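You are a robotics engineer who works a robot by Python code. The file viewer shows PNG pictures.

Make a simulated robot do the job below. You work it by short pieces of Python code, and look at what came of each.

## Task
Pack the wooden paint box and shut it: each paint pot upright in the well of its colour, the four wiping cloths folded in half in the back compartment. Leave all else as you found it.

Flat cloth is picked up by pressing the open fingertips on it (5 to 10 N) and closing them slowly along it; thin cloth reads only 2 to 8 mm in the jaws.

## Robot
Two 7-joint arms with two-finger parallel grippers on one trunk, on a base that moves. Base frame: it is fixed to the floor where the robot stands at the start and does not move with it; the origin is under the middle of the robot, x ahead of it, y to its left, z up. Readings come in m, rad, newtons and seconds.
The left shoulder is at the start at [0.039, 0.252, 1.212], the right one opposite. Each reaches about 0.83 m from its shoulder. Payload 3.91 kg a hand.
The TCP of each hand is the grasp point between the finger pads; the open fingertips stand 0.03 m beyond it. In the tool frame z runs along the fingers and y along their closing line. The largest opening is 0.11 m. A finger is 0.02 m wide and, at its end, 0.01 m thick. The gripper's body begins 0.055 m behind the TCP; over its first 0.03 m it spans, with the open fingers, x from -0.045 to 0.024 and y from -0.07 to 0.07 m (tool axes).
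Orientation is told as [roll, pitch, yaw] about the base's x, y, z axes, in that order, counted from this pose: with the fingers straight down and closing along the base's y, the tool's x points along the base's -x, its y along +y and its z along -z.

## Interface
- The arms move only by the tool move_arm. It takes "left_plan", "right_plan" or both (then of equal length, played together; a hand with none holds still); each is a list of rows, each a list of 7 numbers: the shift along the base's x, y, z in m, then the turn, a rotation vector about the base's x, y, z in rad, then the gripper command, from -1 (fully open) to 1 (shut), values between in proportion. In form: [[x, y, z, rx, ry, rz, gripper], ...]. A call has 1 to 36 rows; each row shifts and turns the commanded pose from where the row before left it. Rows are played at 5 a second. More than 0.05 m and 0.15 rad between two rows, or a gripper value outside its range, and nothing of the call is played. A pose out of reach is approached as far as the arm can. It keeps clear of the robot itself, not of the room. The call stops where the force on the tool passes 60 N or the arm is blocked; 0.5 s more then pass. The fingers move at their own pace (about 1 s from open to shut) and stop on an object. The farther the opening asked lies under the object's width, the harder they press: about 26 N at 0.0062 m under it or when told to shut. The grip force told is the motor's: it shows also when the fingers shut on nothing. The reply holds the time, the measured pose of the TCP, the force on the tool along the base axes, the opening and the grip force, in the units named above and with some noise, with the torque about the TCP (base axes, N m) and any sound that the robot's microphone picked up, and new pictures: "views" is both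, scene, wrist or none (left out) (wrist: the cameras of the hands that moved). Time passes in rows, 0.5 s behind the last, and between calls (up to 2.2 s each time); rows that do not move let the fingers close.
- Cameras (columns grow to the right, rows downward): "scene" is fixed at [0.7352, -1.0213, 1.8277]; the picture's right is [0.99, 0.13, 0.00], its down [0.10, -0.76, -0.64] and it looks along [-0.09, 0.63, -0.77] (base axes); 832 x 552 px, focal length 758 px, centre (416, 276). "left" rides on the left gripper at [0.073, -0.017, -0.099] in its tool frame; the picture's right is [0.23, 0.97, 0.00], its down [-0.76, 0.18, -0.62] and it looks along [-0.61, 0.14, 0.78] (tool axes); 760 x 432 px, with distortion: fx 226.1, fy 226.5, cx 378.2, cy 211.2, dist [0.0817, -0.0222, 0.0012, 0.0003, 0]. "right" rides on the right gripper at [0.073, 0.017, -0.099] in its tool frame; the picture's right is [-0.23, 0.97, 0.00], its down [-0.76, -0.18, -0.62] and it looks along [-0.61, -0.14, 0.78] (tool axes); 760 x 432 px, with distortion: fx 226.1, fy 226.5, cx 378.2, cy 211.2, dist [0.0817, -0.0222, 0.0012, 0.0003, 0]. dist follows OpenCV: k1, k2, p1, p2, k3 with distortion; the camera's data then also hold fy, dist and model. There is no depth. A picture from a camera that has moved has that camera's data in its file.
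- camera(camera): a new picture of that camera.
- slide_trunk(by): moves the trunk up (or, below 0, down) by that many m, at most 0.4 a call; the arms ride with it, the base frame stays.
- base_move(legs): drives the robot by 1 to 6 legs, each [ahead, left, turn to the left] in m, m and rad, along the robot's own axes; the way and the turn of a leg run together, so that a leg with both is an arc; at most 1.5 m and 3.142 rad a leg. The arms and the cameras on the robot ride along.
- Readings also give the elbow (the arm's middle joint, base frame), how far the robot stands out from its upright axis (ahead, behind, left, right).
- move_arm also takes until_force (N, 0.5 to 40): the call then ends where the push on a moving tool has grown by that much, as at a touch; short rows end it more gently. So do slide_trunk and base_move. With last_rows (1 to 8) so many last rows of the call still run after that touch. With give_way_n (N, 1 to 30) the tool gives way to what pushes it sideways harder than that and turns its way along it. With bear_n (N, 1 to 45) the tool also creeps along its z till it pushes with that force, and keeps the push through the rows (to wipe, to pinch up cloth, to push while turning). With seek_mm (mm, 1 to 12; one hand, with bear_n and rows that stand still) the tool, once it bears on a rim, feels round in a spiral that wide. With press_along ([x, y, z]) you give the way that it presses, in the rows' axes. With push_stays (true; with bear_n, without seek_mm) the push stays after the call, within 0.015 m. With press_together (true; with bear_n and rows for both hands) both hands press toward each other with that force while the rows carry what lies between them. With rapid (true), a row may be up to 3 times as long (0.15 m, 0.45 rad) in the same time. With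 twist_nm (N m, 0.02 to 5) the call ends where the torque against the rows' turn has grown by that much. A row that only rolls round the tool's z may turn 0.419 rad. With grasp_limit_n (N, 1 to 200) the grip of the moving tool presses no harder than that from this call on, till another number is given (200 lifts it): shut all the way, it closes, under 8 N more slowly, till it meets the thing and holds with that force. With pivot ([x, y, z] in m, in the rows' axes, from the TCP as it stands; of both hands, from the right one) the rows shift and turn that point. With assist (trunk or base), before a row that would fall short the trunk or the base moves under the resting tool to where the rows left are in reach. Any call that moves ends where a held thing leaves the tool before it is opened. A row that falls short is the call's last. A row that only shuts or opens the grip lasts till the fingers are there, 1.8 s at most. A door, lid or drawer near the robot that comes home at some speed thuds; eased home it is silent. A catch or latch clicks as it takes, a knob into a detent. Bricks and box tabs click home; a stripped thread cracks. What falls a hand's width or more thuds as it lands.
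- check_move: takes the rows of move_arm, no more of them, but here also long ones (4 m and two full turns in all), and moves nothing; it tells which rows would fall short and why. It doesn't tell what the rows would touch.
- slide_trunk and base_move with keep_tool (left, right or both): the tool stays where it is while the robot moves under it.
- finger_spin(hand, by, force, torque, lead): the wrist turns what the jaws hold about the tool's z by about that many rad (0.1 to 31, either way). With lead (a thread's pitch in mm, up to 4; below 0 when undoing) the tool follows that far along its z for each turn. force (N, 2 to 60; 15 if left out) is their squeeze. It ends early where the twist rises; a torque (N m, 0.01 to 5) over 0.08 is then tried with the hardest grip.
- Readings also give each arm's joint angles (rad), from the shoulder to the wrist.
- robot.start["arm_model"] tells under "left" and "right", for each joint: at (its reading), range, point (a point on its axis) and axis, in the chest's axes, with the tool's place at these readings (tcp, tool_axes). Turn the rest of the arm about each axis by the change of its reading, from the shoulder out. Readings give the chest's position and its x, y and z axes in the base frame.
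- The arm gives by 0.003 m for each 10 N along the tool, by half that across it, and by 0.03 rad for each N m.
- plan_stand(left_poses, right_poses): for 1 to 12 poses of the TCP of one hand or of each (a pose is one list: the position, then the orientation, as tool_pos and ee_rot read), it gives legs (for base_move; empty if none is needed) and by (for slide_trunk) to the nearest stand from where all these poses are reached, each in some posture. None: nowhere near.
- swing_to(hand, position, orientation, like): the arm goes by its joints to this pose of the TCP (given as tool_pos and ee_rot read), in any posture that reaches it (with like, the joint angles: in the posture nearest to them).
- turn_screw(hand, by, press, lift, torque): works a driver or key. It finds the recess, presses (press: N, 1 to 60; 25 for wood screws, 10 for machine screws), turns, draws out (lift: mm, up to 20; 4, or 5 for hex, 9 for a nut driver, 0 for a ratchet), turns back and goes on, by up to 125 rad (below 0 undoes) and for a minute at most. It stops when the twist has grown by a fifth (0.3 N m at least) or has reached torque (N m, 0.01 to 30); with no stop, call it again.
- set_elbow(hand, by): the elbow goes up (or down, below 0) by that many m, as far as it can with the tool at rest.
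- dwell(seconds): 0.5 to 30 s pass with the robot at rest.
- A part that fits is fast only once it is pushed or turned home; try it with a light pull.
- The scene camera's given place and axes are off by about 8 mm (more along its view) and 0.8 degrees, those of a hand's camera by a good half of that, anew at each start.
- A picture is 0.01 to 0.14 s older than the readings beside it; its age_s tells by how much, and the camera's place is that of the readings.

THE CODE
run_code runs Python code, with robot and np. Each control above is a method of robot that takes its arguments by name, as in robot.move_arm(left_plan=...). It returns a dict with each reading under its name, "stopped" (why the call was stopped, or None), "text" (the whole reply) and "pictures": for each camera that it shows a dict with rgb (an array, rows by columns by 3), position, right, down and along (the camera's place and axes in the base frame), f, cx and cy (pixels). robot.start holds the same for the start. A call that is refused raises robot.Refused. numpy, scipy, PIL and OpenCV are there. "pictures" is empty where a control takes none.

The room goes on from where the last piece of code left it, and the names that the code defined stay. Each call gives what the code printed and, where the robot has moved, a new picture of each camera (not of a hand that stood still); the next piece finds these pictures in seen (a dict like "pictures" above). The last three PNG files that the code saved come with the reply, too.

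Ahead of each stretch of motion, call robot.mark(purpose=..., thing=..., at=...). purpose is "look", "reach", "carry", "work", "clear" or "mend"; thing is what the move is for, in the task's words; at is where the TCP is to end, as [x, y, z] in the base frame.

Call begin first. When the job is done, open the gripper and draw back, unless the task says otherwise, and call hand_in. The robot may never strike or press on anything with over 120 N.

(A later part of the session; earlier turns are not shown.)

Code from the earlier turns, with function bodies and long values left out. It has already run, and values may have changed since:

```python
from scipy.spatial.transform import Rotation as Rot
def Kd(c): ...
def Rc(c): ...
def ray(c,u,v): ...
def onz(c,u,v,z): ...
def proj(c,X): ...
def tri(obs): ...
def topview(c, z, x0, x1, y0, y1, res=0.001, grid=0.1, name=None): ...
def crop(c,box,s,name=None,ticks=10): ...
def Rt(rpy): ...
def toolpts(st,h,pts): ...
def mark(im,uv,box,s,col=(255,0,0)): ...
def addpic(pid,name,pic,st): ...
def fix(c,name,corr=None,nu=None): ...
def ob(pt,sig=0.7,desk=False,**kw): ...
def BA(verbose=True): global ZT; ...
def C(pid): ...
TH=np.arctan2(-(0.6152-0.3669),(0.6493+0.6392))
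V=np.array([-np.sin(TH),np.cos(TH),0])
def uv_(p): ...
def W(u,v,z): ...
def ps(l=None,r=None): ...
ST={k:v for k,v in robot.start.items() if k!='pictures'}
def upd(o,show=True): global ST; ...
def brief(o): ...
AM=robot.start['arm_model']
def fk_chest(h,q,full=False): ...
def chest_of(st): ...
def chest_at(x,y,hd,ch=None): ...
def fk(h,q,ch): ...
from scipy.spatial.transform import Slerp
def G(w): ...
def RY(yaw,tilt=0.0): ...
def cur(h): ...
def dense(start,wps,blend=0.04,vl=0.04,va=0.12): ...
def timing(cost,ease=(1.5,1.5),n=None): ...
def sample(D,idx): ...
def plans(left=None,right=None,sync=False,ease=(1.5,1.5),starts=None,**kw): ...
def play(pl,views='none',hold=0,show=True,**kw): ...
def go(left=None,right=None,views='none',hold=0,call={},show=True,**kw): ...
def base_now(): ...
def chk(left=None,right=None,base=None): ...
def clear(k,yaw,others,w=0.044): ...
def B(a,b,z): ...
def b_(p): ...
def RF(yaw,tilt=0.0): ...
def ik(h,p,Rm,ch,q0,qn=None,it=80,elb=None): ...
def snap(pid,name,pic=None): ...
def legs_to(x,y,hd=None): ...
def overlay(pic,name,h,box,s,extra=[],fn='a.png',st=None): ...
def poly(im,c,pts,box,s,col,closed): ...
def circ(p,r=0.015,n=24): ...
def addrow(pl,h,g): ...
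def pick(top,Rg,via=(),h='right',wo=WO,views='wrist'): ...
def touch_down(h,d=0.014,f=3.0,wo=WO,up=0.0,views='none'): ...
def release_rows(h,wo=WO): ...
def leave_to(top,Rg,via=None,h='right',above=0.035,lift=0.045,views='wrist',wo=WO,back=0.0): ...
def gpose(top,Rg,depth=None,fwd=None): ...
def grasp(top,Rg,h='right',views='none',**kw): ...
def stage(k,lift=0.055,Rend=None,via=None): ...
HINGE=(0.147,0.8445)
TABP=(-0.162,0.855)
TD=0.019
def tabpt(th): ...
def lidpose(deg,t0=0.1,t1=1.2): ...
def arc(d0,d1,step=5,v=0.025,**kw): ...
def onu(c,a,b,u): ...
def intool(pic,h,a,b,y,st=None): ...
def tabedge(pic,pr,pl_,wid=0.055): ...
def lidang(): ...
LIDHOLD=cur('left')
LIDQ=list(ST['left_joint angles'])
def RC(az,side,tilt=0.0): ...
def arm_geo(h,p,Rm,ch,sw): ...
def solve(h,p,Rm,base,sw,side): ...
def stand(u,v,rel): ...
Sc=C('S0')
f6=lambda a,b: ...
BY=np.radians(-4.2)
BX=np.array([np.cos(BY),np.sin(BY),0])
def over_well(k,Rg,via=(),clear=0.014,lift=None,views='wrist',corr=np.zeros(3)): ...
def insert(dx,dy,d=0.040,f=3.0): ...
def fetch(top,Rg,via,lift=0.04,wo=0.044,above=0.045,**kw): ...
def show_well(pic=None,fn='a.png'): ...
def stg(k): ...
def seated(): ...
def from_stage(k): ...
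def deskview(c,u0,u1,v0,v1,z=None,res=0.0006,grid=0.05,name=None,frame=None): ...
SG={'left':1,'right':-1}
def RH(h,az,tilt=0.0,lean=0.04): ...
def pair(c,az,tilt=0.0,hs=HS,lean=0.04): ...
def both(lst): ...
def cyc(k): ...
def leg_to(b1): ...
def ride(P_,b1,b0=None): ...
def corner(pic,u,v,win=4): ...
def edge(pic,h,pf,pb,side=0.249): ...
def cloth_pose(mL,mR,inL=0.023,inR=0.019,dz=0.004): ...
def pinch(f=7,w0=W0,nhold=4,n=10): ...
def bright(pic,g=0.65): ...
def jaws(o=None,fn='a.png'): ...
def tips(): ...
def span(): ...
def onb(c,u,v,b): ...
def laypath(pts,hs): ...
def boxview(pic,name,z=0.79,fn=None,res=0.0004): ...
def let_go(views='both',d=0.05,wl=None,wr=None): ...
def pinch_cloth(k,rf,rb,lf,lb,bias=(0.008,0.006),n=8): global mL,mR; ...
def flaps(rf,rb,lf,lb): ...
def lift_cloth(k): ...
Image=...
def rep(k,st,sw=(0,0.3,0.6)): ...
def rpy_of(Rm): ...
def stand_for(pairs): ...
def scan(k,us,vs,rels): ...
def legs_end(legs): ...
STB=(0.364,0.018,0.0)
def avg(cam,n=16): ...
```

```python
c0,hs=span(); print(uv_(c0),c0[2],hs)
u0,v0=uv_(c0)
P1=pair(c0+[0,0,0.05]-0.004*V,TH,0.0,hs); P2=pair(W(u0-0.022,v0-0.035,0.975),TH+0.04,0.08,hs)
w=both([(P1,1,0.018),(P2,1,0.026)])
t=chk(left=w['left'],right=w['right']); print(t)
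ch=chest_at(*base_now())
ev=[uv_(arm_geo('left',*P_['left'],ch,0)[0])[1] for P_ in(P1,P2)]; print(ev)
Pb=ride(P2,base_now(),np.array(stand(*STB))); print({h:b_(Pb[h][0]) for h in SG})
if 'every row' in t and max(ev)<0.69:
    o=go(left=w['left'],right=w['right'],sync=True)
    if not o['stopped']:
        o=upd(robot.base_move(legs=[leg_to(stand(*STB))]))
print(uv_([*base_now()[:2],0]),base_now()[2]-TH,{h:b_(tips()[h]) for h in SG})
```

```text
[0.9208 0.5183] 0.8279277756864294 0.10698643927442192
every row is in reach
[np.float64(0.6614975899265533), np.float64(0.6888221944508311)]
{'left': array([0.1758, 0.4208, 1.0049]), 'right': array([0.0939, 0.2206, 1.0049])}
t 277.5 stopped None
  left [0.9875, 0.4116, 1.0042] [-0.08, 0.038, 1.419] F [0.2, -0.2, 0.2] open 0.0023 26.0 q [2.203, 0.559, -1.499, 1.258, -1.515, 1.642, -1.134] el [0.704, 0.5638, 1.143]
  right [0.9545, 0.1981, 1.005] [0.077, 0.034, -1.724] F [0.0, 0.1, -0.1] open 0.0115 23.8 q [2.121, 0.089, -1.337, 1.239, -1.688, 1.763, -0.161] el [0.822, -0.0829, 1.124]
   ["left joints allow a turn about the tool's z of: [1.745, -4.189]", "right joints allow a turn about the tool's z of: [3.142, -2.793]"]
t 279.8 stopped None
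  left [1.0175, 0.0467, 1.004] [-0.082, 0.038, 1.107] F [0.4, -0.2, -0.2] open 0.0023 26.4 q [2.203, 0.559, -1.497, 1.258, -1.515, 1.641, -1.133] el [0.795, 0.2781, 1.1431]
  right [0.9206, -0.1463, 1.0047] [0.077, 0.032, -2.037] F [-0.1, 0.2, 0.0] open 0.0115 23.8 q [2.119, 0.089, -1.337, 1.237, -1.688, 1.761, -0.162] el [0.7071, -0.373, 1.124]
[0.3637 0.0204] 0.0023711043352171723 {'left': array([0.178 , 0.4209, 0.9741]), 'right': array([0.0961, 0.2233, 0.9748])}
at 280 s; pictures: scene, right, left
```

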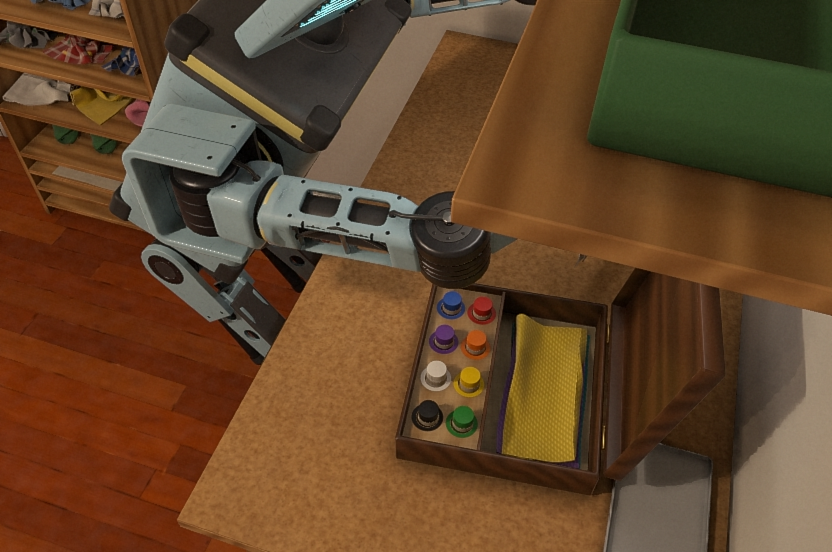

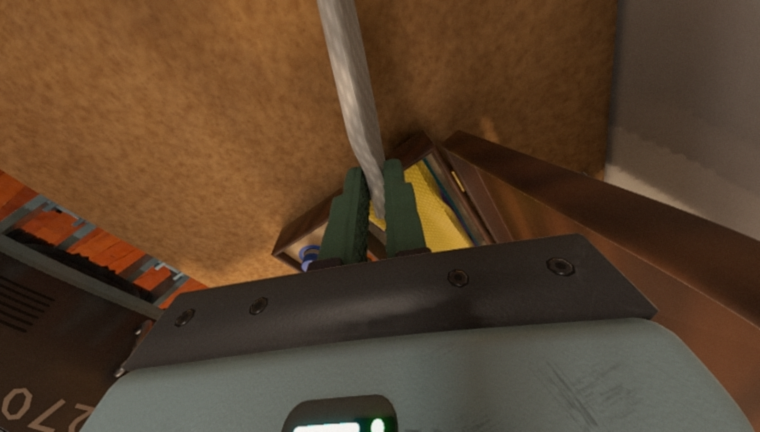

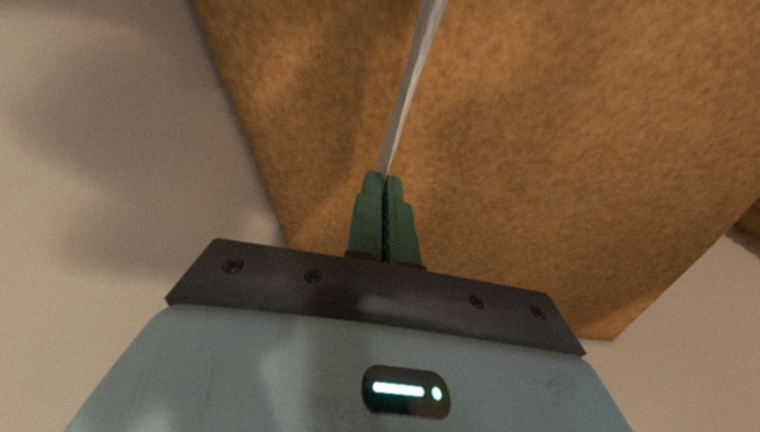

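```python
c0,_=span(); print(b_(c0))
w=both([(pair(B(0.095,0.23,0.988),BY-0.22,0.17,hs),1,0.03),(pair(B(0.07,0.11,0.992),BY-0.05,0.25,hs),1,0.034),(pair(B(0.072,0.0,0.988),BY,0.26,hs),1,0.026),(pair(B(0.098,0,0.942),BY,0.26,hs),1,0.016)])
t=chk(left=w['left'],right=w['right']); print(t)
pl=plans(left=w['left'],right=w['right'],sync=True,blend=0.025); print(len(pl['left']))
pp={h:cur(h)[0]+np.cumsum(np.array(pl[h])[:,:3],0) for h in SG}
print(np.round(np.linalg.norm(pp['left']-pp['right'],axis=1),4)); print(np.round(np.hstack([[b_(p) for p in pp['right']],[b_(p) for p in pp['left']]]),3))
if 'every row' in t:
    o=play(pl,'both',hold=2)
    crop(bright(robot.camera(camera='scene')['pictures']['scene'],0.7),(500,340,640,500),6,'sc.png')
```

```text
[0.1371 0.3221 0.9745]
every row is in reach
16
[0.2157 0.2154 0.2155 0.2159 0.2159 0.2156 0.2157 0.216  0.2163 0.2163 0.2163 0.2164 0.2164 0.2164 0.2164 0.2164]
[[ 0.091  0.214  1.006  0.17   0.415  1.005]
 [ 0.084  0.189  1.009  0.154  0.393  1.009]
 [ 0.077  0.162  1.013  0.137  0.369  1.012]
 [ 0.069  0.135  1.016  0.12   0.345  1.016]
 [ 0.065  0.104  1.018  0.106  0.316  1.018]
 [ 0.062  0.071  1.019  0.093  0.284  1.019]
 [ 0.06   0.038  1.02   0.081  0.253  1.02 ]
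 [ 0.058  0.005  1.021  0.071  0.221  1.021]
 [ 0.059 -0.021  1.02   0.067  0.195  1.02 ]
 [ 0.06  -0.047  1.019  0.066  0.169  1.019]
 [ 0.062 -0.073  1.018  0.065  0.143  1.018]
 [ 0.065 -0.098  1.015  0.066  0.118  1.015]
 [ 0.073 -0.107  1.002  0.073  0.109  1.002]
 [ 0.081 -0.108  0.988  0.081  0.108  0.988]
 [ 0.088 -0.108  0.976  0.088  0.108  0.976]
 [ 0.09  -0.108  0.971  0.09   0.108  0.971]]
t 284.4 stopped None
  left [0.9082, -0.2625, 0.9709] [-0.26, 0.038, 1.485] F [0.3, -0.2, 0.1] open 0.0023 26.1 q [2.19, -0.15, -1.58, 1.052, -1.707, 1.499, -0.251] el [0.7771, 0.0459, 1.141]
  right [0.8925, -0.4776, 0.9711] [0.264, 0.037, -1.636] F [-0.4, 0.0, 0.0] open 0.0117 23.8 q [1.963, 0.888, -1.253, 1.566, -1.749, 1.548, -1.045] el [0.5609, -0.5891, 1.088]
   ["left joints allow a turn about the tool's z of: [2.618, -3.316]", "right joints allow a turn about the tool's z of: [4.014, -1.92]"]
at 285 s; pictures: scene, right, left, sc.png
```

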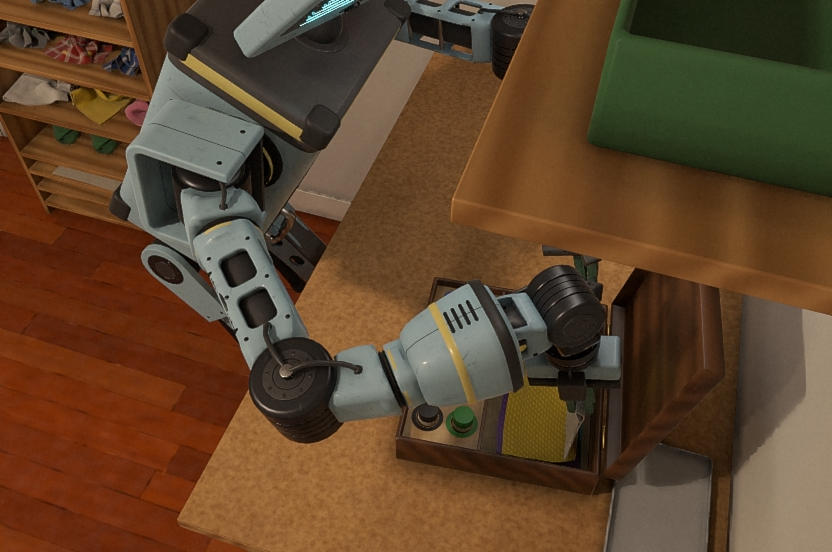

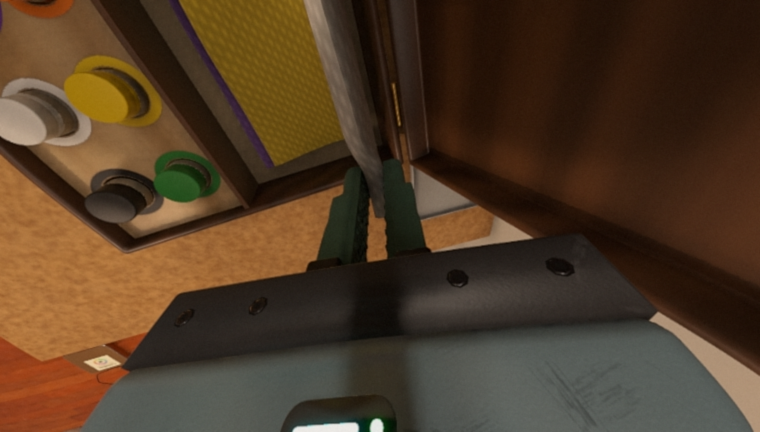

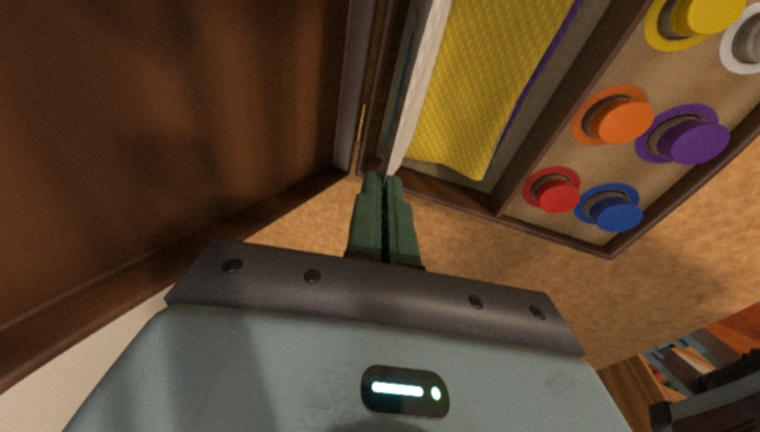

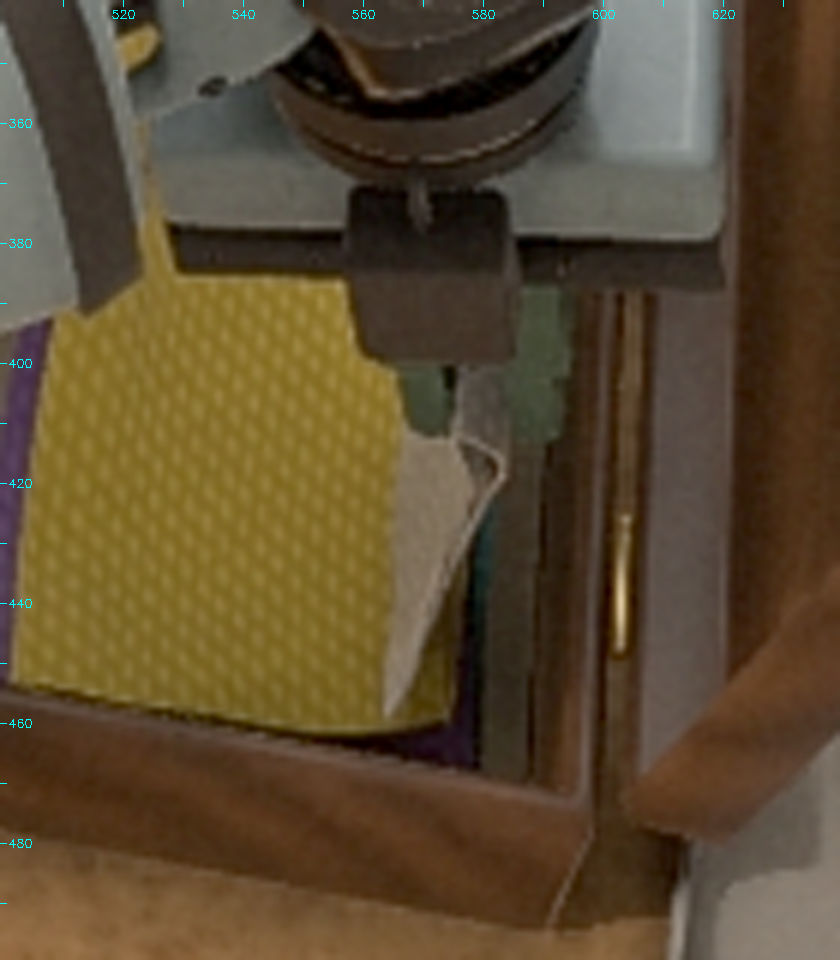

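```python
for nm,p in[('hem',(564,459.5)),('knee',(583.5,418)),('apex',(575.5,412))]:
    print(nm,onb(Sc,*p,-0.128), onb(Sc,*p,-0.132))
pl_=avg('left',4); pr_=avg('right',4)
for p in(pl_,pr_): p['rgb']=p['rgb'].astype(np.uint8)
Image.fromarray(np.hstack([crop(bright(pr_),(270,0,440,240),4.5,None,20),crop(bright(pl_),(330,0,500,240),4.5,None,20)])).save('a.png')
for h,pic in(('right',pr_),('left',pl_)):
    c=fix(pic,h); print(h,[np.round(proj(c,B(a,SG[h]*0.128,z)),1) for a,z in[(0.09,0.83),(0.10,0.83),(0.11,0.83),(0.1,0.85)]])
```

```text
hem [ 0.0973 -0.128   0.8238] [ 0.0964 -0.132   0.8314]
knee [ 0.1033 -0.128   0.9451] [ 0.1024 -0.132   0.9517]
apex [ 0.091  -0.128   0.9563] [ 0.0902 -0.132   0.9628]
right [array([[349.1, 153.2]]), array([[358. , 150.4]]), array([[366.8, 147.5]]), array([[361.5, 156.6]])]
left [array([[404.9, 162.1]]), array([[396.6, 159.4]]), array([[388.3, 156.7]]), array([[393.1, 165.9]])]
at 285 s; pictures: a.png
```

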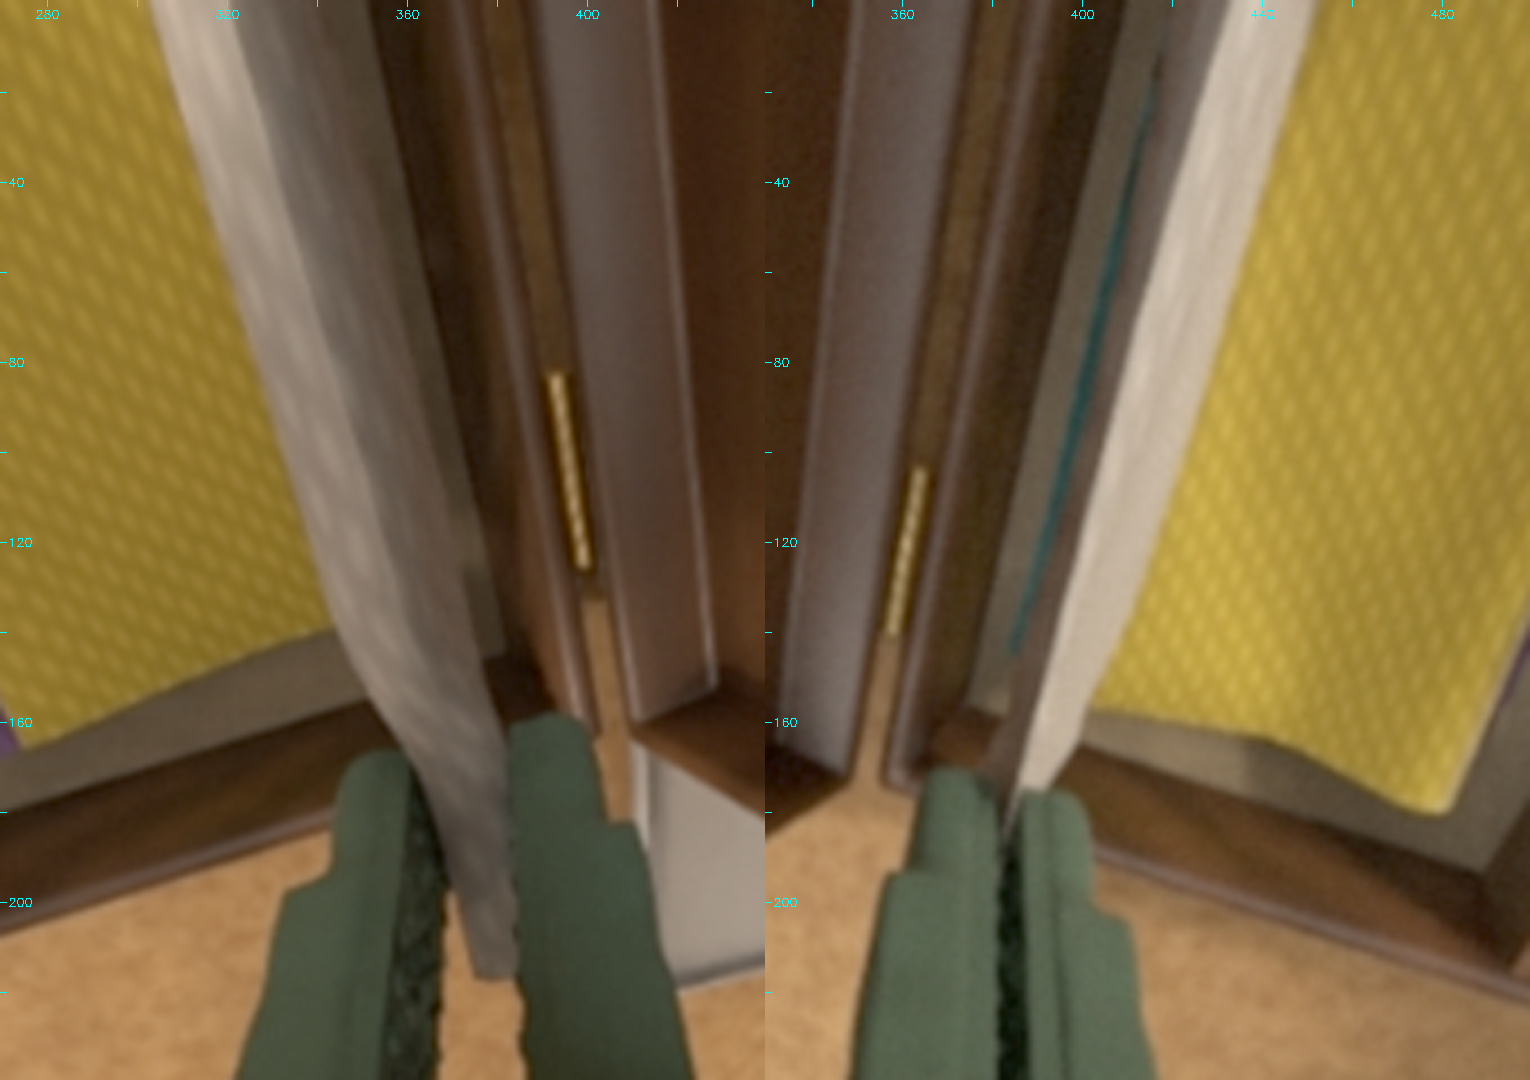

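```python
pts=[(0.126,0.929,0.30,0.013,1),(0.122,0.917,0.30,0.008,1),(0.092,0.904,0.30,0.011,1),(0.062,0.884,0.32,0.012,0.8),(0.037,0.858,0.34,0.012,0.5),(0.019,0.832,0.36,0.010,0)]
w=laypath([p[:4] for p in pts],hs)
for h,dz in(('left',-0.006),('right',0.002)):
    w[h]=[(p+[0,0,dz*q[4]],Rm,g,v) for (p,Rm,g,v),q in zip(w[h],pts)]
t=chk(left=w['left'],right=w['right']); print(t)
if 'every row' in t:
    o=go(left=w['left'],right=w['right'],sync=True,views='both',hold=1,blend=0.008)
    print(b_(tips()['left']), b_(tips()['right']))
    crop(bright(robot.camera(camera='scene')['pictures']['scene'],0.9),(460,300,640,500),5,'sc.png')
```

```text
every row is in reach
t 289.1 stopped None
  left [0.8267, -0.2548, 0.8604] [-0.361, 0.035, 1.483] F [0.4, -0.4, 0.4] open 0.0023 26.1 q [2.061, -0.105, -1.749, 1.454, -1.941, 1.407, 0.162] el [0.7849, 0.0601, 1.0921]
  right [0.8115, -0.4702, 0.8603] [0.355, 0.039, -1.63] F [-0.4, -0.1, 0.0] open 0.0117 23.7 q [1.723, 1.147, -1.335, 1.965, -1.944, 1.241, -0.855] el [0.4769, -0.6249, 1.0529]
   ["left joints allow a turn about the tool's z of: [3.142, -3.316]", "right joints allow a turn about the tool's z of: [3.84, -2.094]"]
[0.0185 0.1071 0.8324] [ 0.019  -0.1065  0.8322]
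at 289 s; pictures: scene, right, left, sc.png
```

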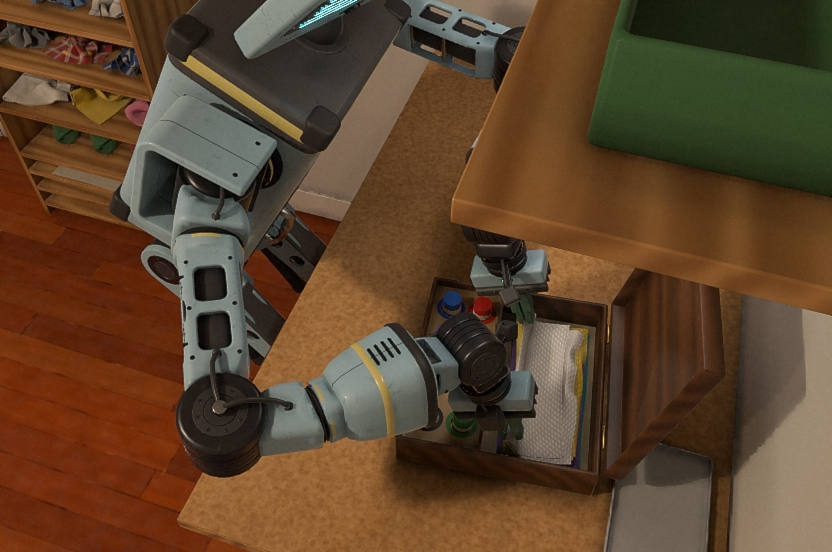

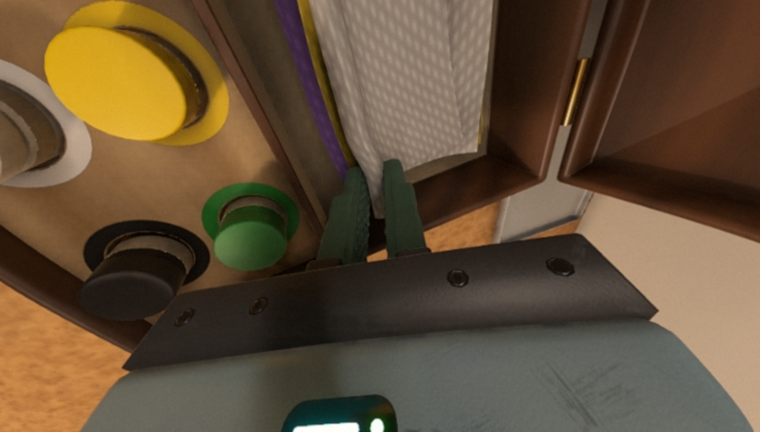

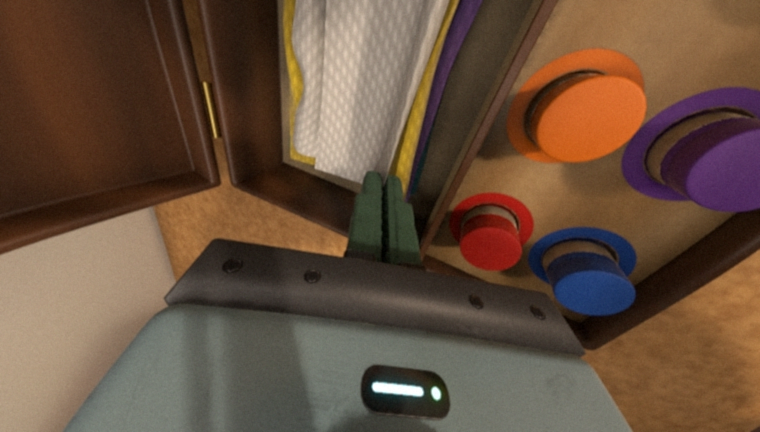

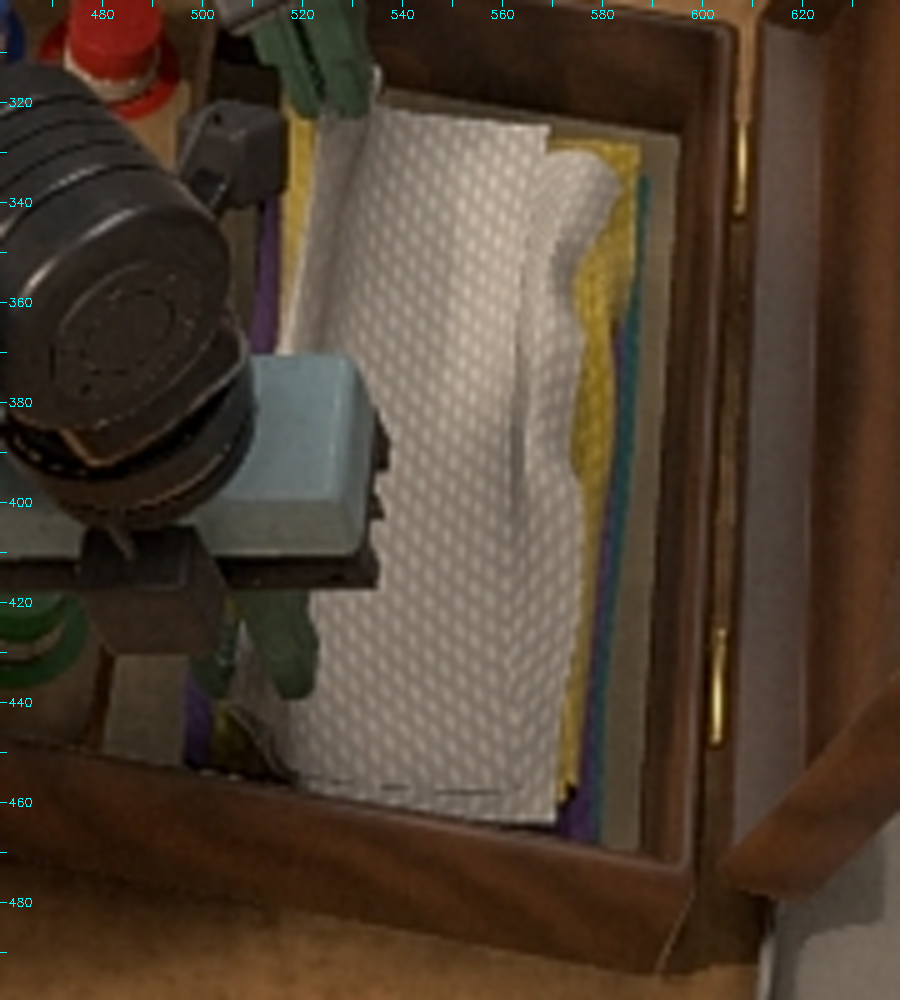

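```python
robot.mark(purpose='clear',thing='white wiping cloth',at=(cur('right')[0]-0.05*cur('right')[1][:,2]).tolist())
o=let_go(wr=0.025)
print(b_(tips()['left']), b_(tips()['right']))
crop(bright(robot.camera(camera='scene')['pictures']['scene'],0.9),(460,300,640,500),5,'sc.png')
pl_=avg('left',4); pr_=avg('right',4)
for p in(pl_,pr_): p['rgb']=p['rgb'].astype(np.uint8)
Image.fromarray(np.hstack([crop(pr_,(300,0,500,200),4,None,20),crop(pl_,(270,0,470,200),4,None,20)])).save('c.png')
```

```text
t 291.3 stopped None
  left [0.8019, -0.2505, 0.9072] [-0.361, 0.037, 1.483] F [0.1, -0.2, -0.3] open 0.0184 0.0 q [2.143, -0.091, -1.689, 1.56, -1.873, 1.485, 0.223] el [0.787, 0.0639, 1.121]
  right [0.7854, -0.4708, 0.9075] [0.355, 0.039, -1.63] F [-0.4, -0.3, -0.2] open 0.0247 0.1 q [1.778, 1.227, -1.276, 2.075, -1.861, 1.332, -0.845] el [0.4549, -0.633, 1.0709]
   ["left joints allow a turn about the tool's z of: [3.142, -3.142]", "right joints allow a turn about the tool's z of: [3.84, -2.094]"]
[-0.0065  0.1095  0.8792] [-0.007  -0.109   0.8794]
at 291 s; pictures: scene, right, left, sc.png, c.png
```

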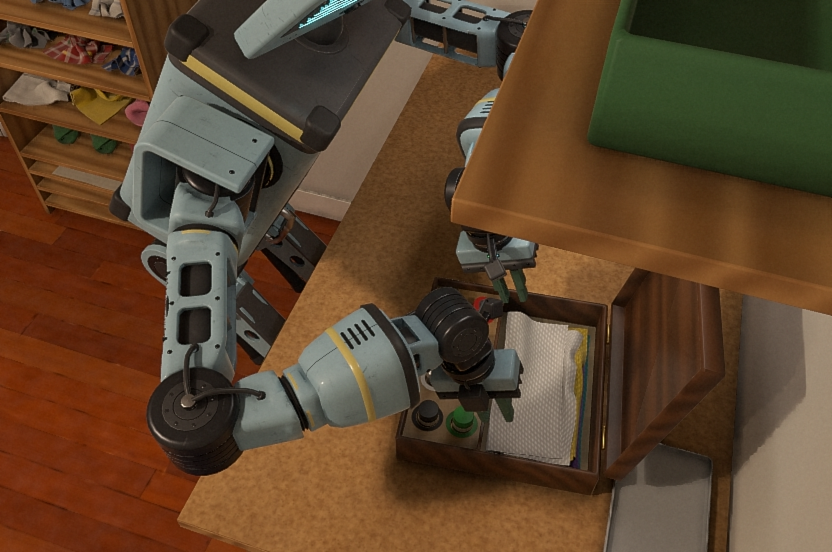

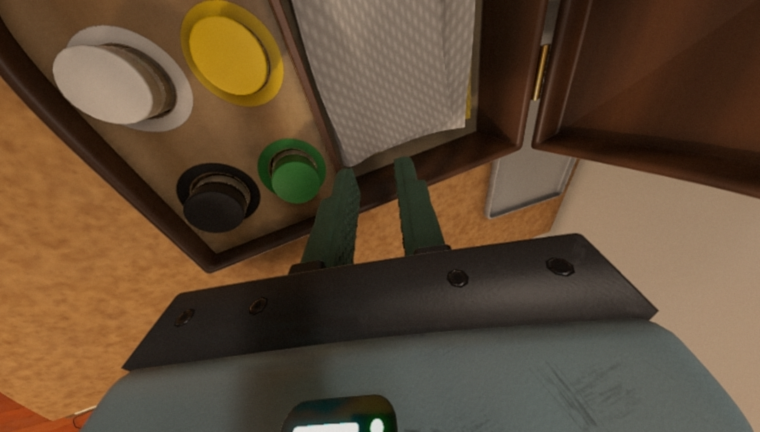

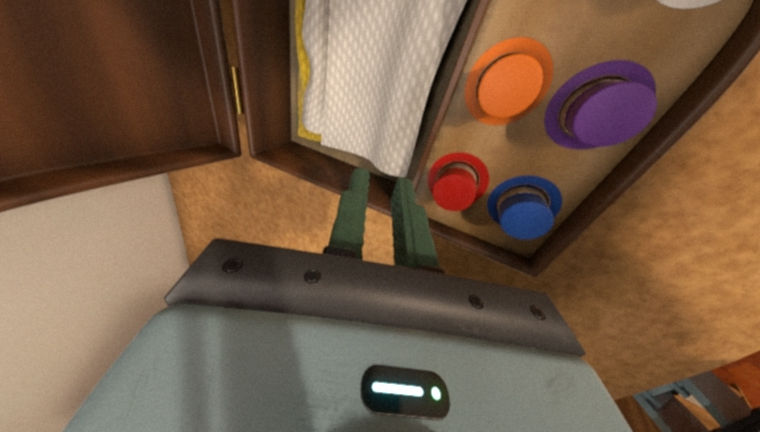

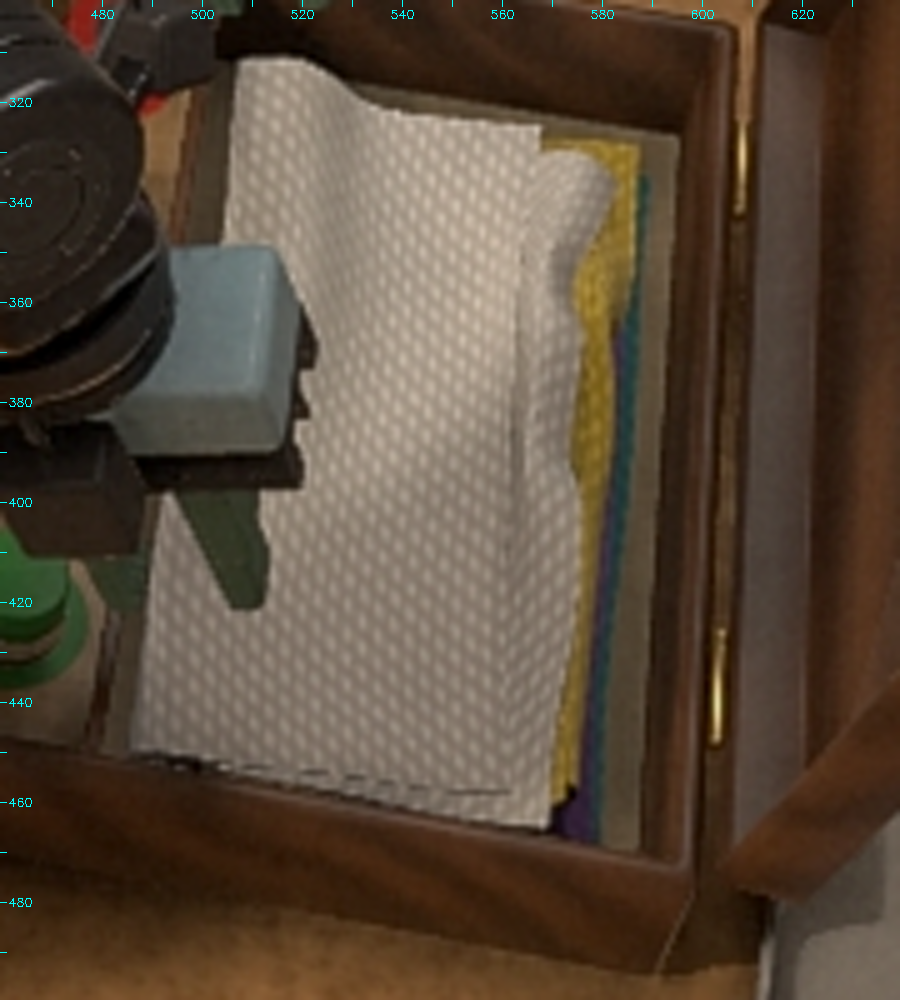

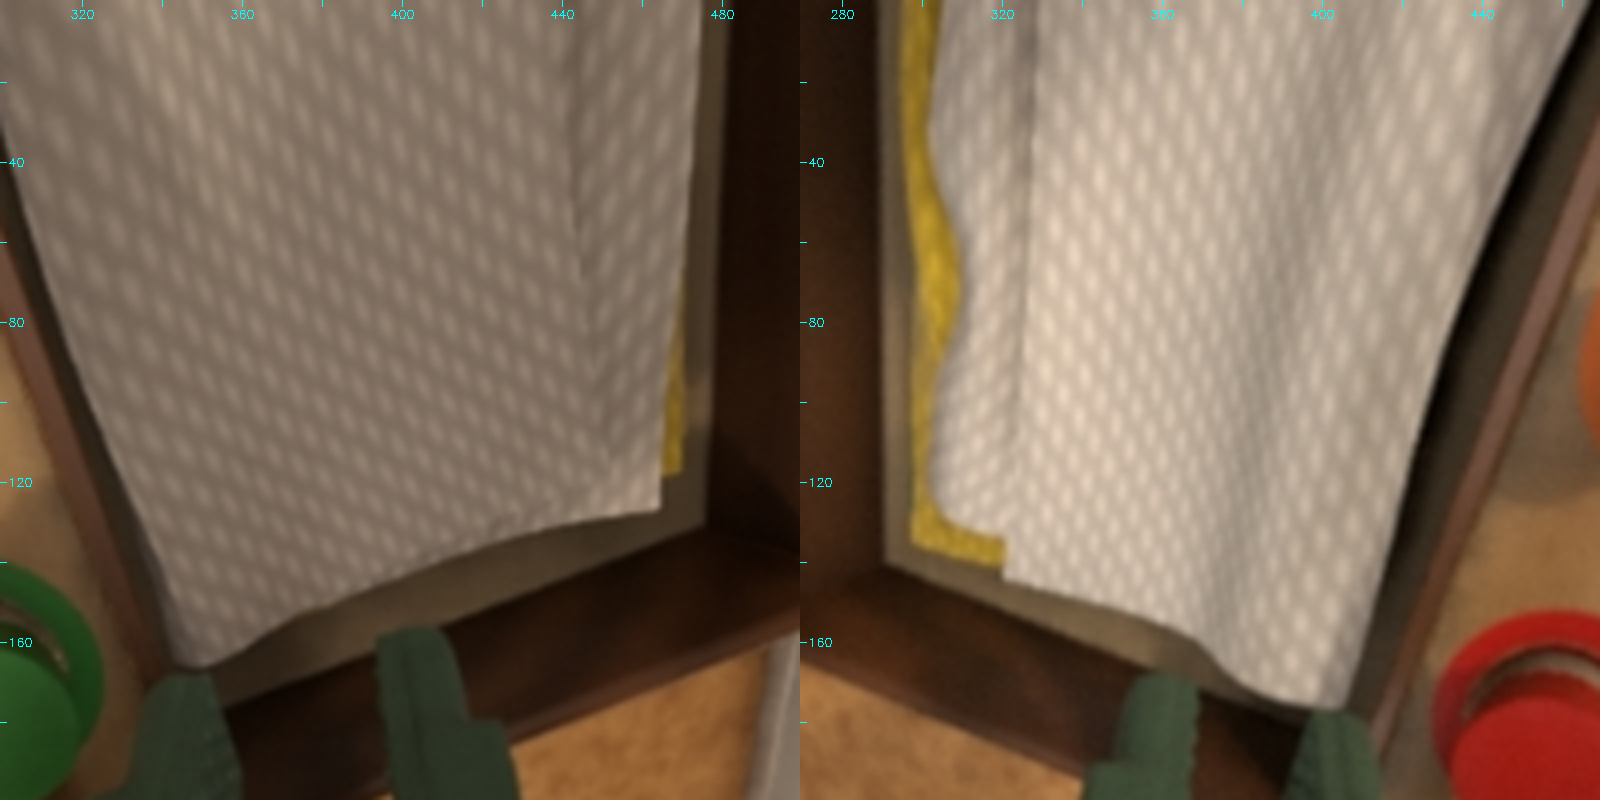

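```python
cl=fix(pl_,'left'); cr=fix(pr_,'right')
for nm,obs in [('right lower hem',[(cr,464.5,127),(Sc,569.5,465)]),('right fold',[(cr,343,162),(Sc,486,449.5)]),('left upper hem',[(cl,320.5,144.5),(Sc,567.5,324.7)]),('left fold',[(cl,405,175),(Sc,507,311.5)]),('left top',[(cl,385,172),(Sc,520,311)])]:
    X,r=tri(obs); print(nm,b_(X),r)
print(HINGE,TABP,TD,LIDHOLD,LIDQ)
for d in(0,45,88,101,102): print(d,b_(tabpt(np.radians(d))),lidpose(d)[0])
```

```text
right lower hem [ 0.1069 -0.1283  0.8103] [0.0006, 0.0006]
right fold [-0.0152 -0.1229  0.8001] [0.0013, 0.0013]
left upper hem [0.0885 0.1357 0.7952] [0.0005, 0.0005]
left fold [-0.0147  0.1199  0.8237] [0.0003, 0.0003]
left top [0.0054 0.1262 0.8215] [0.0009, 0.0009]
(0.147, 0.8445) (-0.162, 0.855) 0.019 (array([ 1.0078, -0.3699,  1.1529]), array([[-0.3607,  0.0592,  0.9308],
       [ 0.0228,  0.9982, -0.0547],
       [-0.9324,  0.0014, -0.3614]])) [2.48, -0.093, -1.752, 1.216, -2.321, 1.206, -1.656]
0 [-0.162   0.0007  0.855 ] [ 0.6475 -0.3494  0.8739]
45 [-0.0641  0.0007  1.0704] [ 0.7354 -0.3559  1.0854]
88 [0.1467 0.0007 1.1537] [ 0.9396 -0.3709  1.1606]
101 [0.2163 0.0007 1.1458] [ 1.0089 -0.376   1.1527]
102 [0.2215 0.0007 1.1446] [ 1.0142 -0.3764  1.1514]
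at 291 s; pictures: none, as the robot has not moved
```

```python
def lidp(deg,t0,t1,roll=False,dmax=88):
    Rg=(RF if roll else RY)(BY,t0+(t1-t0)*min(1,deg/dmax)); return tabpt(np.radians(deg))-TD*Rg[:,2],Rg
for t0,t1 in[(0.1,1.2),(0.3,1.2),(0.0,1.0),(0.3,1.4),(0.5,1.3)]:
    pre=lidp(101,t0,t1); pre=(pre[0]-0.06*pre[1][:,2],pre[1])
    w=[(B(0.0,-0.09,0.98),RY(BY-1.1,0.0)@np.eye(3),0),(*pre,0)]+[(*lidp(d,t0,t1),0) for d in(101,90,75,60,45,30,15,0)]
    w[0]=(B(-0.0,-0.09,0.98),Slerp([0,1],Rot.from_matrix([cur('right')[1],pre[1]]))(0.35).as_matrix(),0)
    wl=[(B(-0.03,0.33,0.97),cur('left')[1],0)]*len(w)
    print(t0,t1,chk(left=wl,right=w))
    ch=chest_at(*base_now())
    for d in(101,60,30,0):
        r=solve('right',*lidp(d,t0,t1),base_now(),0.2,0)
        if r: print('   ',d,np.round(r[0],2),'%.4f'%r[1],np.round(r[2],3),round(r[3],3))
print(ST['right joint angles'] if 'right joint angles' in ST else [k for k in ST])
```

```text
0.1 1.2 right hand would fall short: row 8, 9, 10 (row 8: joint 4 at its end (1 is at the shoulder); short by 0.034 m and 0.07 rad; another posture of the arm reaches the last pose; with assist the robot looks for a place from which the rows are in reach)
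    101 [ 1.53  0.03  0.02  1.67 -2.84  1.48  2.98] 0.0243 [ 0.672 -0.378  0.953] 0.468
    60 [ 2.95  1.04 -2.35  1.79 -0.88  0.62  2.98] 0.1176 [ 0.464 -0.608  1.231] 0.315
    30 [ 0.75  0.05  0.15  2.49 -2.84  1.99  2.98] 0.1311 [ 0.483 -0.351  0.788] 0.239
    0 [ 0.34  0.09  0.15  2.49 -2.84  1.99  2.98] 0.0962 [ 0.348 -0.337  0.773] 0.253
0.3 1.2 right hand would fall short: row 8, 9, 10 (row 8: joint 4 at its end (1 is at the shoulder); short by 0.079 m and 0.14 rad; the last pose is in reach with the trunk moved by 0.1 m; with assist the robot looks for a place from which the rows are in reach)
    101 [ 1.53  0.03  0.02  1.67 -2.84  1.48  2.98] 0.0243 [ 0.672 -0.378  0.953] 0.468
    60 [ 2.95  1.12 -2.34  1.85 -0.95  0.56  2.98] 0.1135 [ 0.447 -0.619  1.215] 0.303
    30 [ 0.56  2.55 -0.22  2.49 -0.45  0.14  2.98] 0.0560 [ 0.362 -0.502  1.377] 0.212
    0 [ 0.41  0.06  0.16  2.49 -2.84  1.99  2.98] 0.0830 [ 0.371 -0.333  0.771] 0.214
0.0 1.0 every row is in reach
    101 [ 1.66  0.05  0.    1.52 -2.84  1.66  2.98] 0.0275 [ 0.689 -0.386  0.994] 0.497
    60 [ 2.95  0.8  -2.43  1.58 -0.7   0.81  2.98] 0.1306 [ 0.515 -0.563  1.277] 0.349
    30 [ 0.7   0.07  0.14  2.49 -2.84  1.99  2.98] 0.1419 [ 0.466 -0.355  0.784] 0.267
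    0 [ 0.3   0.1   0.14  2.49 -2.84  1.99  2.98] 0.1052 [ 0.336 -0.339  0.775] 0.273
0.3 1.4 right hand would fall short: row 7, 8, 9, 10 (row 7: joint 4 at its end (1 is at the shoulder); short by 0.036 m and 0.087 rad; the last pose is in reach with the trunk moved by 0.1 m; with assist the robot looks for a place from which the rows are in reach)
    101 [ 1.4   0.02  0.02  1.76 -2.84  1.25  2.98] 0.0206 [ 0.653 -0.37   0.918] 0.449
    60 [ 2.95  1.28 -2.32  1.98 -1.07  0.43  2.98] 0.1065 [ 0.413 -0.634  1.179] 0.278
    30 [ 0.55  2.55 -0.22  2.49 -0.46  0.09  2.98] 0.0609 [ 0.364 -0.502  1.377] 0.198
    0 [ 0.41  0.06  0.16  2.49 -2.84  1.99  2.98] 0.0830 [ 0.371 -0.333  0.771] 0.214
0.5 1.3 right hand would fall short: row 7, 8, 9, 10 (row 7: joint 4 at its end (1 is at the shoulder); short by 0.041 m and 0.07 rad; the last pose is in reach with the trunk moved by 0.1 m; with assist the robot looks for a place from which the rows are in reach)
    101 [ 1.46  0.03  0.03  1.72 -2.84  1.37  2.98] 0.0225 [ 0.663 -0.374  0.935] 0.457
    60 [ 2.95  1.28 -2.32  1.97 -1.07  0.43  2.98] 0.1067 [ 0.414 -0.634  1.18 ] 0.279
    30 [-1.13  2.03  2.04  2.49  1.26 -1.6   1.19] 0.0609 [ 0.496 -0.624  1.105] 0.179
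    0 [ 0.47  0.03  0.18  2.49 -2.84  1.99  2.98] 0.0791 [ 0.395 -0.329  0.771] 0.183
['stopped', 'text', 'time', 'left_tool_pos', 'left_ee_rot', 'left_force', 'left_moment', 'left_opening', 'left_grasp_force', 'left_joint angles', 'left_elbow', 'right_tool_pos', 'right_ee_rot', 'right_force', 'right_moment', 'right_opening', 'right_grasp_force', 'right_joint angles', 'right_elbow', 'trunk travel left (down, up)', 'robot x, y, heading', 'stands out', 'chest position', 'chest axes', 'arm_model', "right joints allow a turn about the tool's z of", 'stopped in row 4 (right hand)', 'stopped in row 3 (right hand)', "left joints allow a turn about the tool's z of", 'left_mean force', 'right_mean force', 'stopped in row 5 (left hand)', 'stopped in row 6 (left hand)', 'stopped in row 2 (left hand)', 'stopped in row 10 (right hand)', 'stopped in row 7 (right hand)', 'stopped in row 5 (right hand)']
at 291 s; pictures: scene
```

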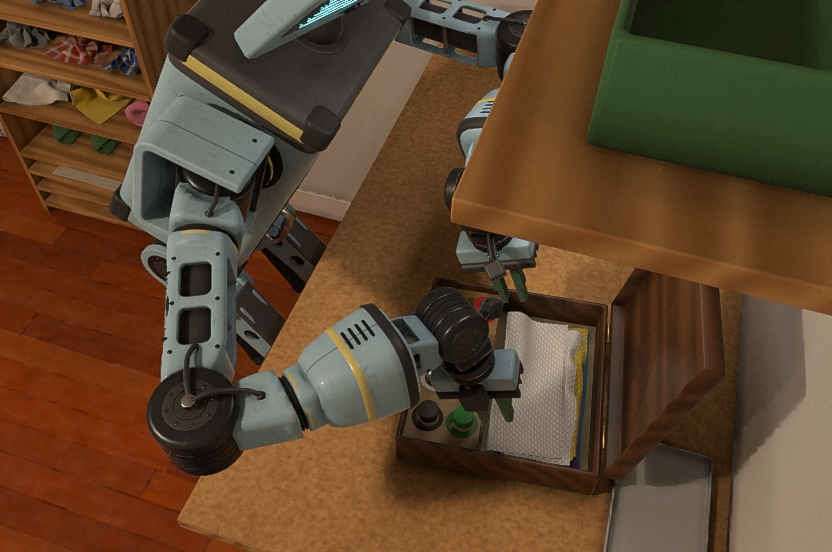

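```python
chn=(np.array(ST['chest position']),np.array(ST['chest axes']).T)
print(chn, chest_at(*base_now()))
ch=chest_at(*base_now())
print(AM['right']['range'])
for t0,t1 in[(0.0,1.0),(-0.1,0.95),(-0.15,0.9)]:
    q=np.array([1.9,0.9,-1.2,1.6,-2.0,1.3,-2.4])
    for d in(101,88,75,60,45,35,25,15,0):
        p,Rm=lidp(d,t0,t1); g=arm_geo('right',p,Rm,ch,0.15)
        q,e,J=ik('right',p,Rm,ch,q,elb=g[0][2]); print(t0,t1,d,np.round(q,2),'%.4f'%e,np.round(J[3][0],3),round(g[1],3))
    pre=lidp(101,t0,t1); pre=(pre[0]-0.06*pre[1][:,2],pre[1])
    for db in (0,-0.02,-0.04):
        w=[(B(-0.0,-0.09,0.98),Slerp([0,1],Rot.from_matrix([cur('right')[1],pre[1]]))(0.35).as_matrix(),0),(*pre,0)]+[(lidp(d,t0,t1)[0]+db*BX,lidp(d,t0,t1)[1],0) for d in(101,90,75,60,45,30,15,0)]
        wl=[(B(-0.03,0.33,0.97),cur('left')[1],0)]*len(w)
        print('  margin',db,chk(left=wl,right=w))
```

```text
(array([ 0.4108, -0.0587,  1.1147]), array([[ 0.8554,  0.1901,  0.4819],
       [-0.1656,  0.9818, -0.0933],
       [-0.4909,  0.    ,  0.8712]])) (array([ 0.4127, -0.0592,  1.1141]), array([[ 0.8549,  0.1889,  0.483 ],
       [-0.1644,  0.982 , -0.0929],
       [-0.4919,  0.    ,  0.8706]]))
[[-1.15192, 2.96706], [-0.40143, 2.56563], [-2.56563, 2.56563], [0.03491, 2.51327], [-2.86234, 2.86234], [-2.00713, 2.00713], [-3.00197, 3.00197]]
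0.0 1.0 101 [ 2.25  0.66 -1.35  1.56 -2.16  1.19 -2.3 ] 0.0000 [ 0.619 -0.54   1.157] 0.497
0.0 1.0 88 [ 2.28  0.8  -1.32  1.85 -2.14  1.31 -2.18] 0.0000 [ 0.584 -0.571  1.16 ] 0.434
0.0 1.0 75 [ 2.33  0.88 -1.29  2.01 -1.95  1.47 -2.14] 0.0000 [ 0.56  -0.586  1.169] 0.395
0.0 1.0 60 [ 2.35  0.96 -1.26  2.18 -1.76  1.61 -2.05] 0.0000 [ 0.535 -0.6    1.169] 0.349
0.0 1.0 45 [ 2.3   1.03 -1.23  2.35 -1.61  1.68 -1.96] 0.0000 [ 0.516 -0.612  1.155] 0.304
0.0 1.0 35 [ 2.21  1.07 -1.22  2.44 -1.56  1.7  -1.9 ] 0.0000 [ 0.508 -0.618  1.137] 0.278
0.0 1.0 25 [ 2.08  1.09 -1.21  2.49 -1.56  1.71 -1.88] 0.0028 [ 0.504 -0.621  1.113] 0.258
0.0 1.0 15 [ 1.91  1.09 -1.22  2.49 -1.61  1.7  -1.88] 0.0080 [ 0.503 -0.621  1.084] 0.251
0.0 1.0 0 [ 1.66  1.08 -1.27  2.45 -1.75  1.68 -1.92] 0.0000 [ 0.497 -0.617  1.037] 0.273
  margin 0 every row is in reach
  margin -0.02 right hand would fall short: row 8, 9, 10 (row 8: joint 4 at its end (1 is at the shoulder); short by 0.01 m and 0.017 rad; another posture of the arm reaches the last pose; with assist the robot looks for a place from which the rows are in reach)
  margin -0.04 right hand would fall short: row 8, 9, 10 (row 8: joint 4 at its end (1 is at the shoulder); short by 0.046 m and 0.105 rad; the last pose is in reach with the trunk moved by 0.05 m; with assist the robot looks for a place from which the rows are in reach)
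-0.1 0.95 101 [ 2.27  0.64 -1.35  1.52 -2.1   1.22 -2.33] 0.0000 [ 0.622 -0.535  1.163] 0.505
-0.1 0.95 88 [ 2.29  0.78 -1.32  1.81 -2.09  1.34 -2.21] 0.0000 [ 0.587 -0.567  1.165] 0.443
-0.1 0.95 75 [ 2.35  0.86 -1.3   1.96 -1.89  1.5  -2.16] 0.0000 [ 0.564 -0.581  1.174] 0.406
-0.1 0.95 60 [ 2.36  0.94 -1.27  2.13 -1.7   1.64 -2.08] 0.0000 [ 0.541 -0.596  1.173] 0.363
-0.1 0.95 45 [ 2.31  1.01 -1.24  2.29 -1.54  1.71 -1.98] 0.0000 [ 0.523 -0.608  1.158] 0.32
-0.1 0.95 35 [ 2.22  1.05 -1.23  2.38 -1.49  1.73 -1.92] 0.0000 [ 0.515 -0.614  1.14 ] 0.294
-0.1 0.95 25 [ 2.09  1.07 -1.23  2.45 -1.49  1.73 -1.89] 0.0000 [ 0.511 -0.618  1.115] 0.276
-0.1 0.95 15 [ 1.93  1.08 -1.24  2.47 -1.54  1.73 -1.89] 0.0000 [ 0.508 -0.619  1.085] 0.27
-0.1 0.95 0 [ 1.69  1.04 -1.28  2.38 -1.66  1.71 -1.95] 0.0000 [ 0.508 -0.612  1.038] 0.294
  margin 0 every row is in reach
  margin -0.02 right hand would fall short: row 9 (row 9: joint 4 at its end (1 is at the shoulder); short by 0.011 m and 0.017 rad; another posture of the arm reaches the last pose; with assist the robot looks for a place from which the rows are in reach)
  margin -0.04 right hand would fall short: row 8, 9, 10 (row 8: joint 4 at its end (1 is at the shoulder); short by 0.012 m and 0.017 rad; another posture of the arm reaches the last pose; with assist the robot looks for a place from which the rows are in reach)
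-0.15 0.9 101 [ 2.29  0.62 -1.35  1.48 -2.05  1.25 -2.37] 0.0000 [ 0.626 -0.53   1.168] 0.514
-0.15 0.9 88 [ 2.31  0.76 -1.32  1.77 -2.03  1.36 -2.24] 0.0000 [ 0.591 -0.563  1.17 ] 0.452
-0.15 0.9 75 [ 2.36  0.84 -1.3   1.92 -1.85  1.53 -2.19] 0.0000 [ 0.568 -0.578  1.179] 0.416
-0.15 0.9 60 [ 2.37  0.92 -1.27  2.09 -1.65  1.66 -2.1 ] 0.0000 [ 0.545 -0.593  1.176] 0.373
-0.15 0.9 45 [ 2.31  0.99 -1.25  2.25 -1.51  1.73 -1.99] 0.0000 [ 0.528 -0.605  1.16 ] 0.33
-0.15 0.9 35 [ 2.22  1.03 -1.24  2.34 -1.45  1.75 -1.94] 0.0000 [ 0.52  -0.612  1.141] 0.305
-0.15 0.9 25 [ 2.09  1.05 -1.23  2.41 -1.45  1.75 -1.9 ] 0.0000 [ 0.516 -0.616  1.116] 0.286
-0.15 0.9 15 [ 1.93  1.06 -1.25  2.43 -1.5   1.74 -1.9 ] 0.0000 [ 0.513 -0.617  1.085] 0.28
-0.15 0.9 0 [ 1.7   1.03 -1.29  2.35 -1.61  1.72 -1.96] 0.0000 [ 0.513 -0.61   1.038] 0.304
  margin 0 every row is in reach
  margin -0.02 every row is in reach
  margin -0.04 right hand would fall short: row 9, 10 (row 9: joint 4 at its end (1 is at the shoulder); short by 0.061 m and 0.122 rad; another posture of the arm reaches the last pose; with assist the robot looks for a place from which the rows are in reach)
at 291 s; pictures: scene
```

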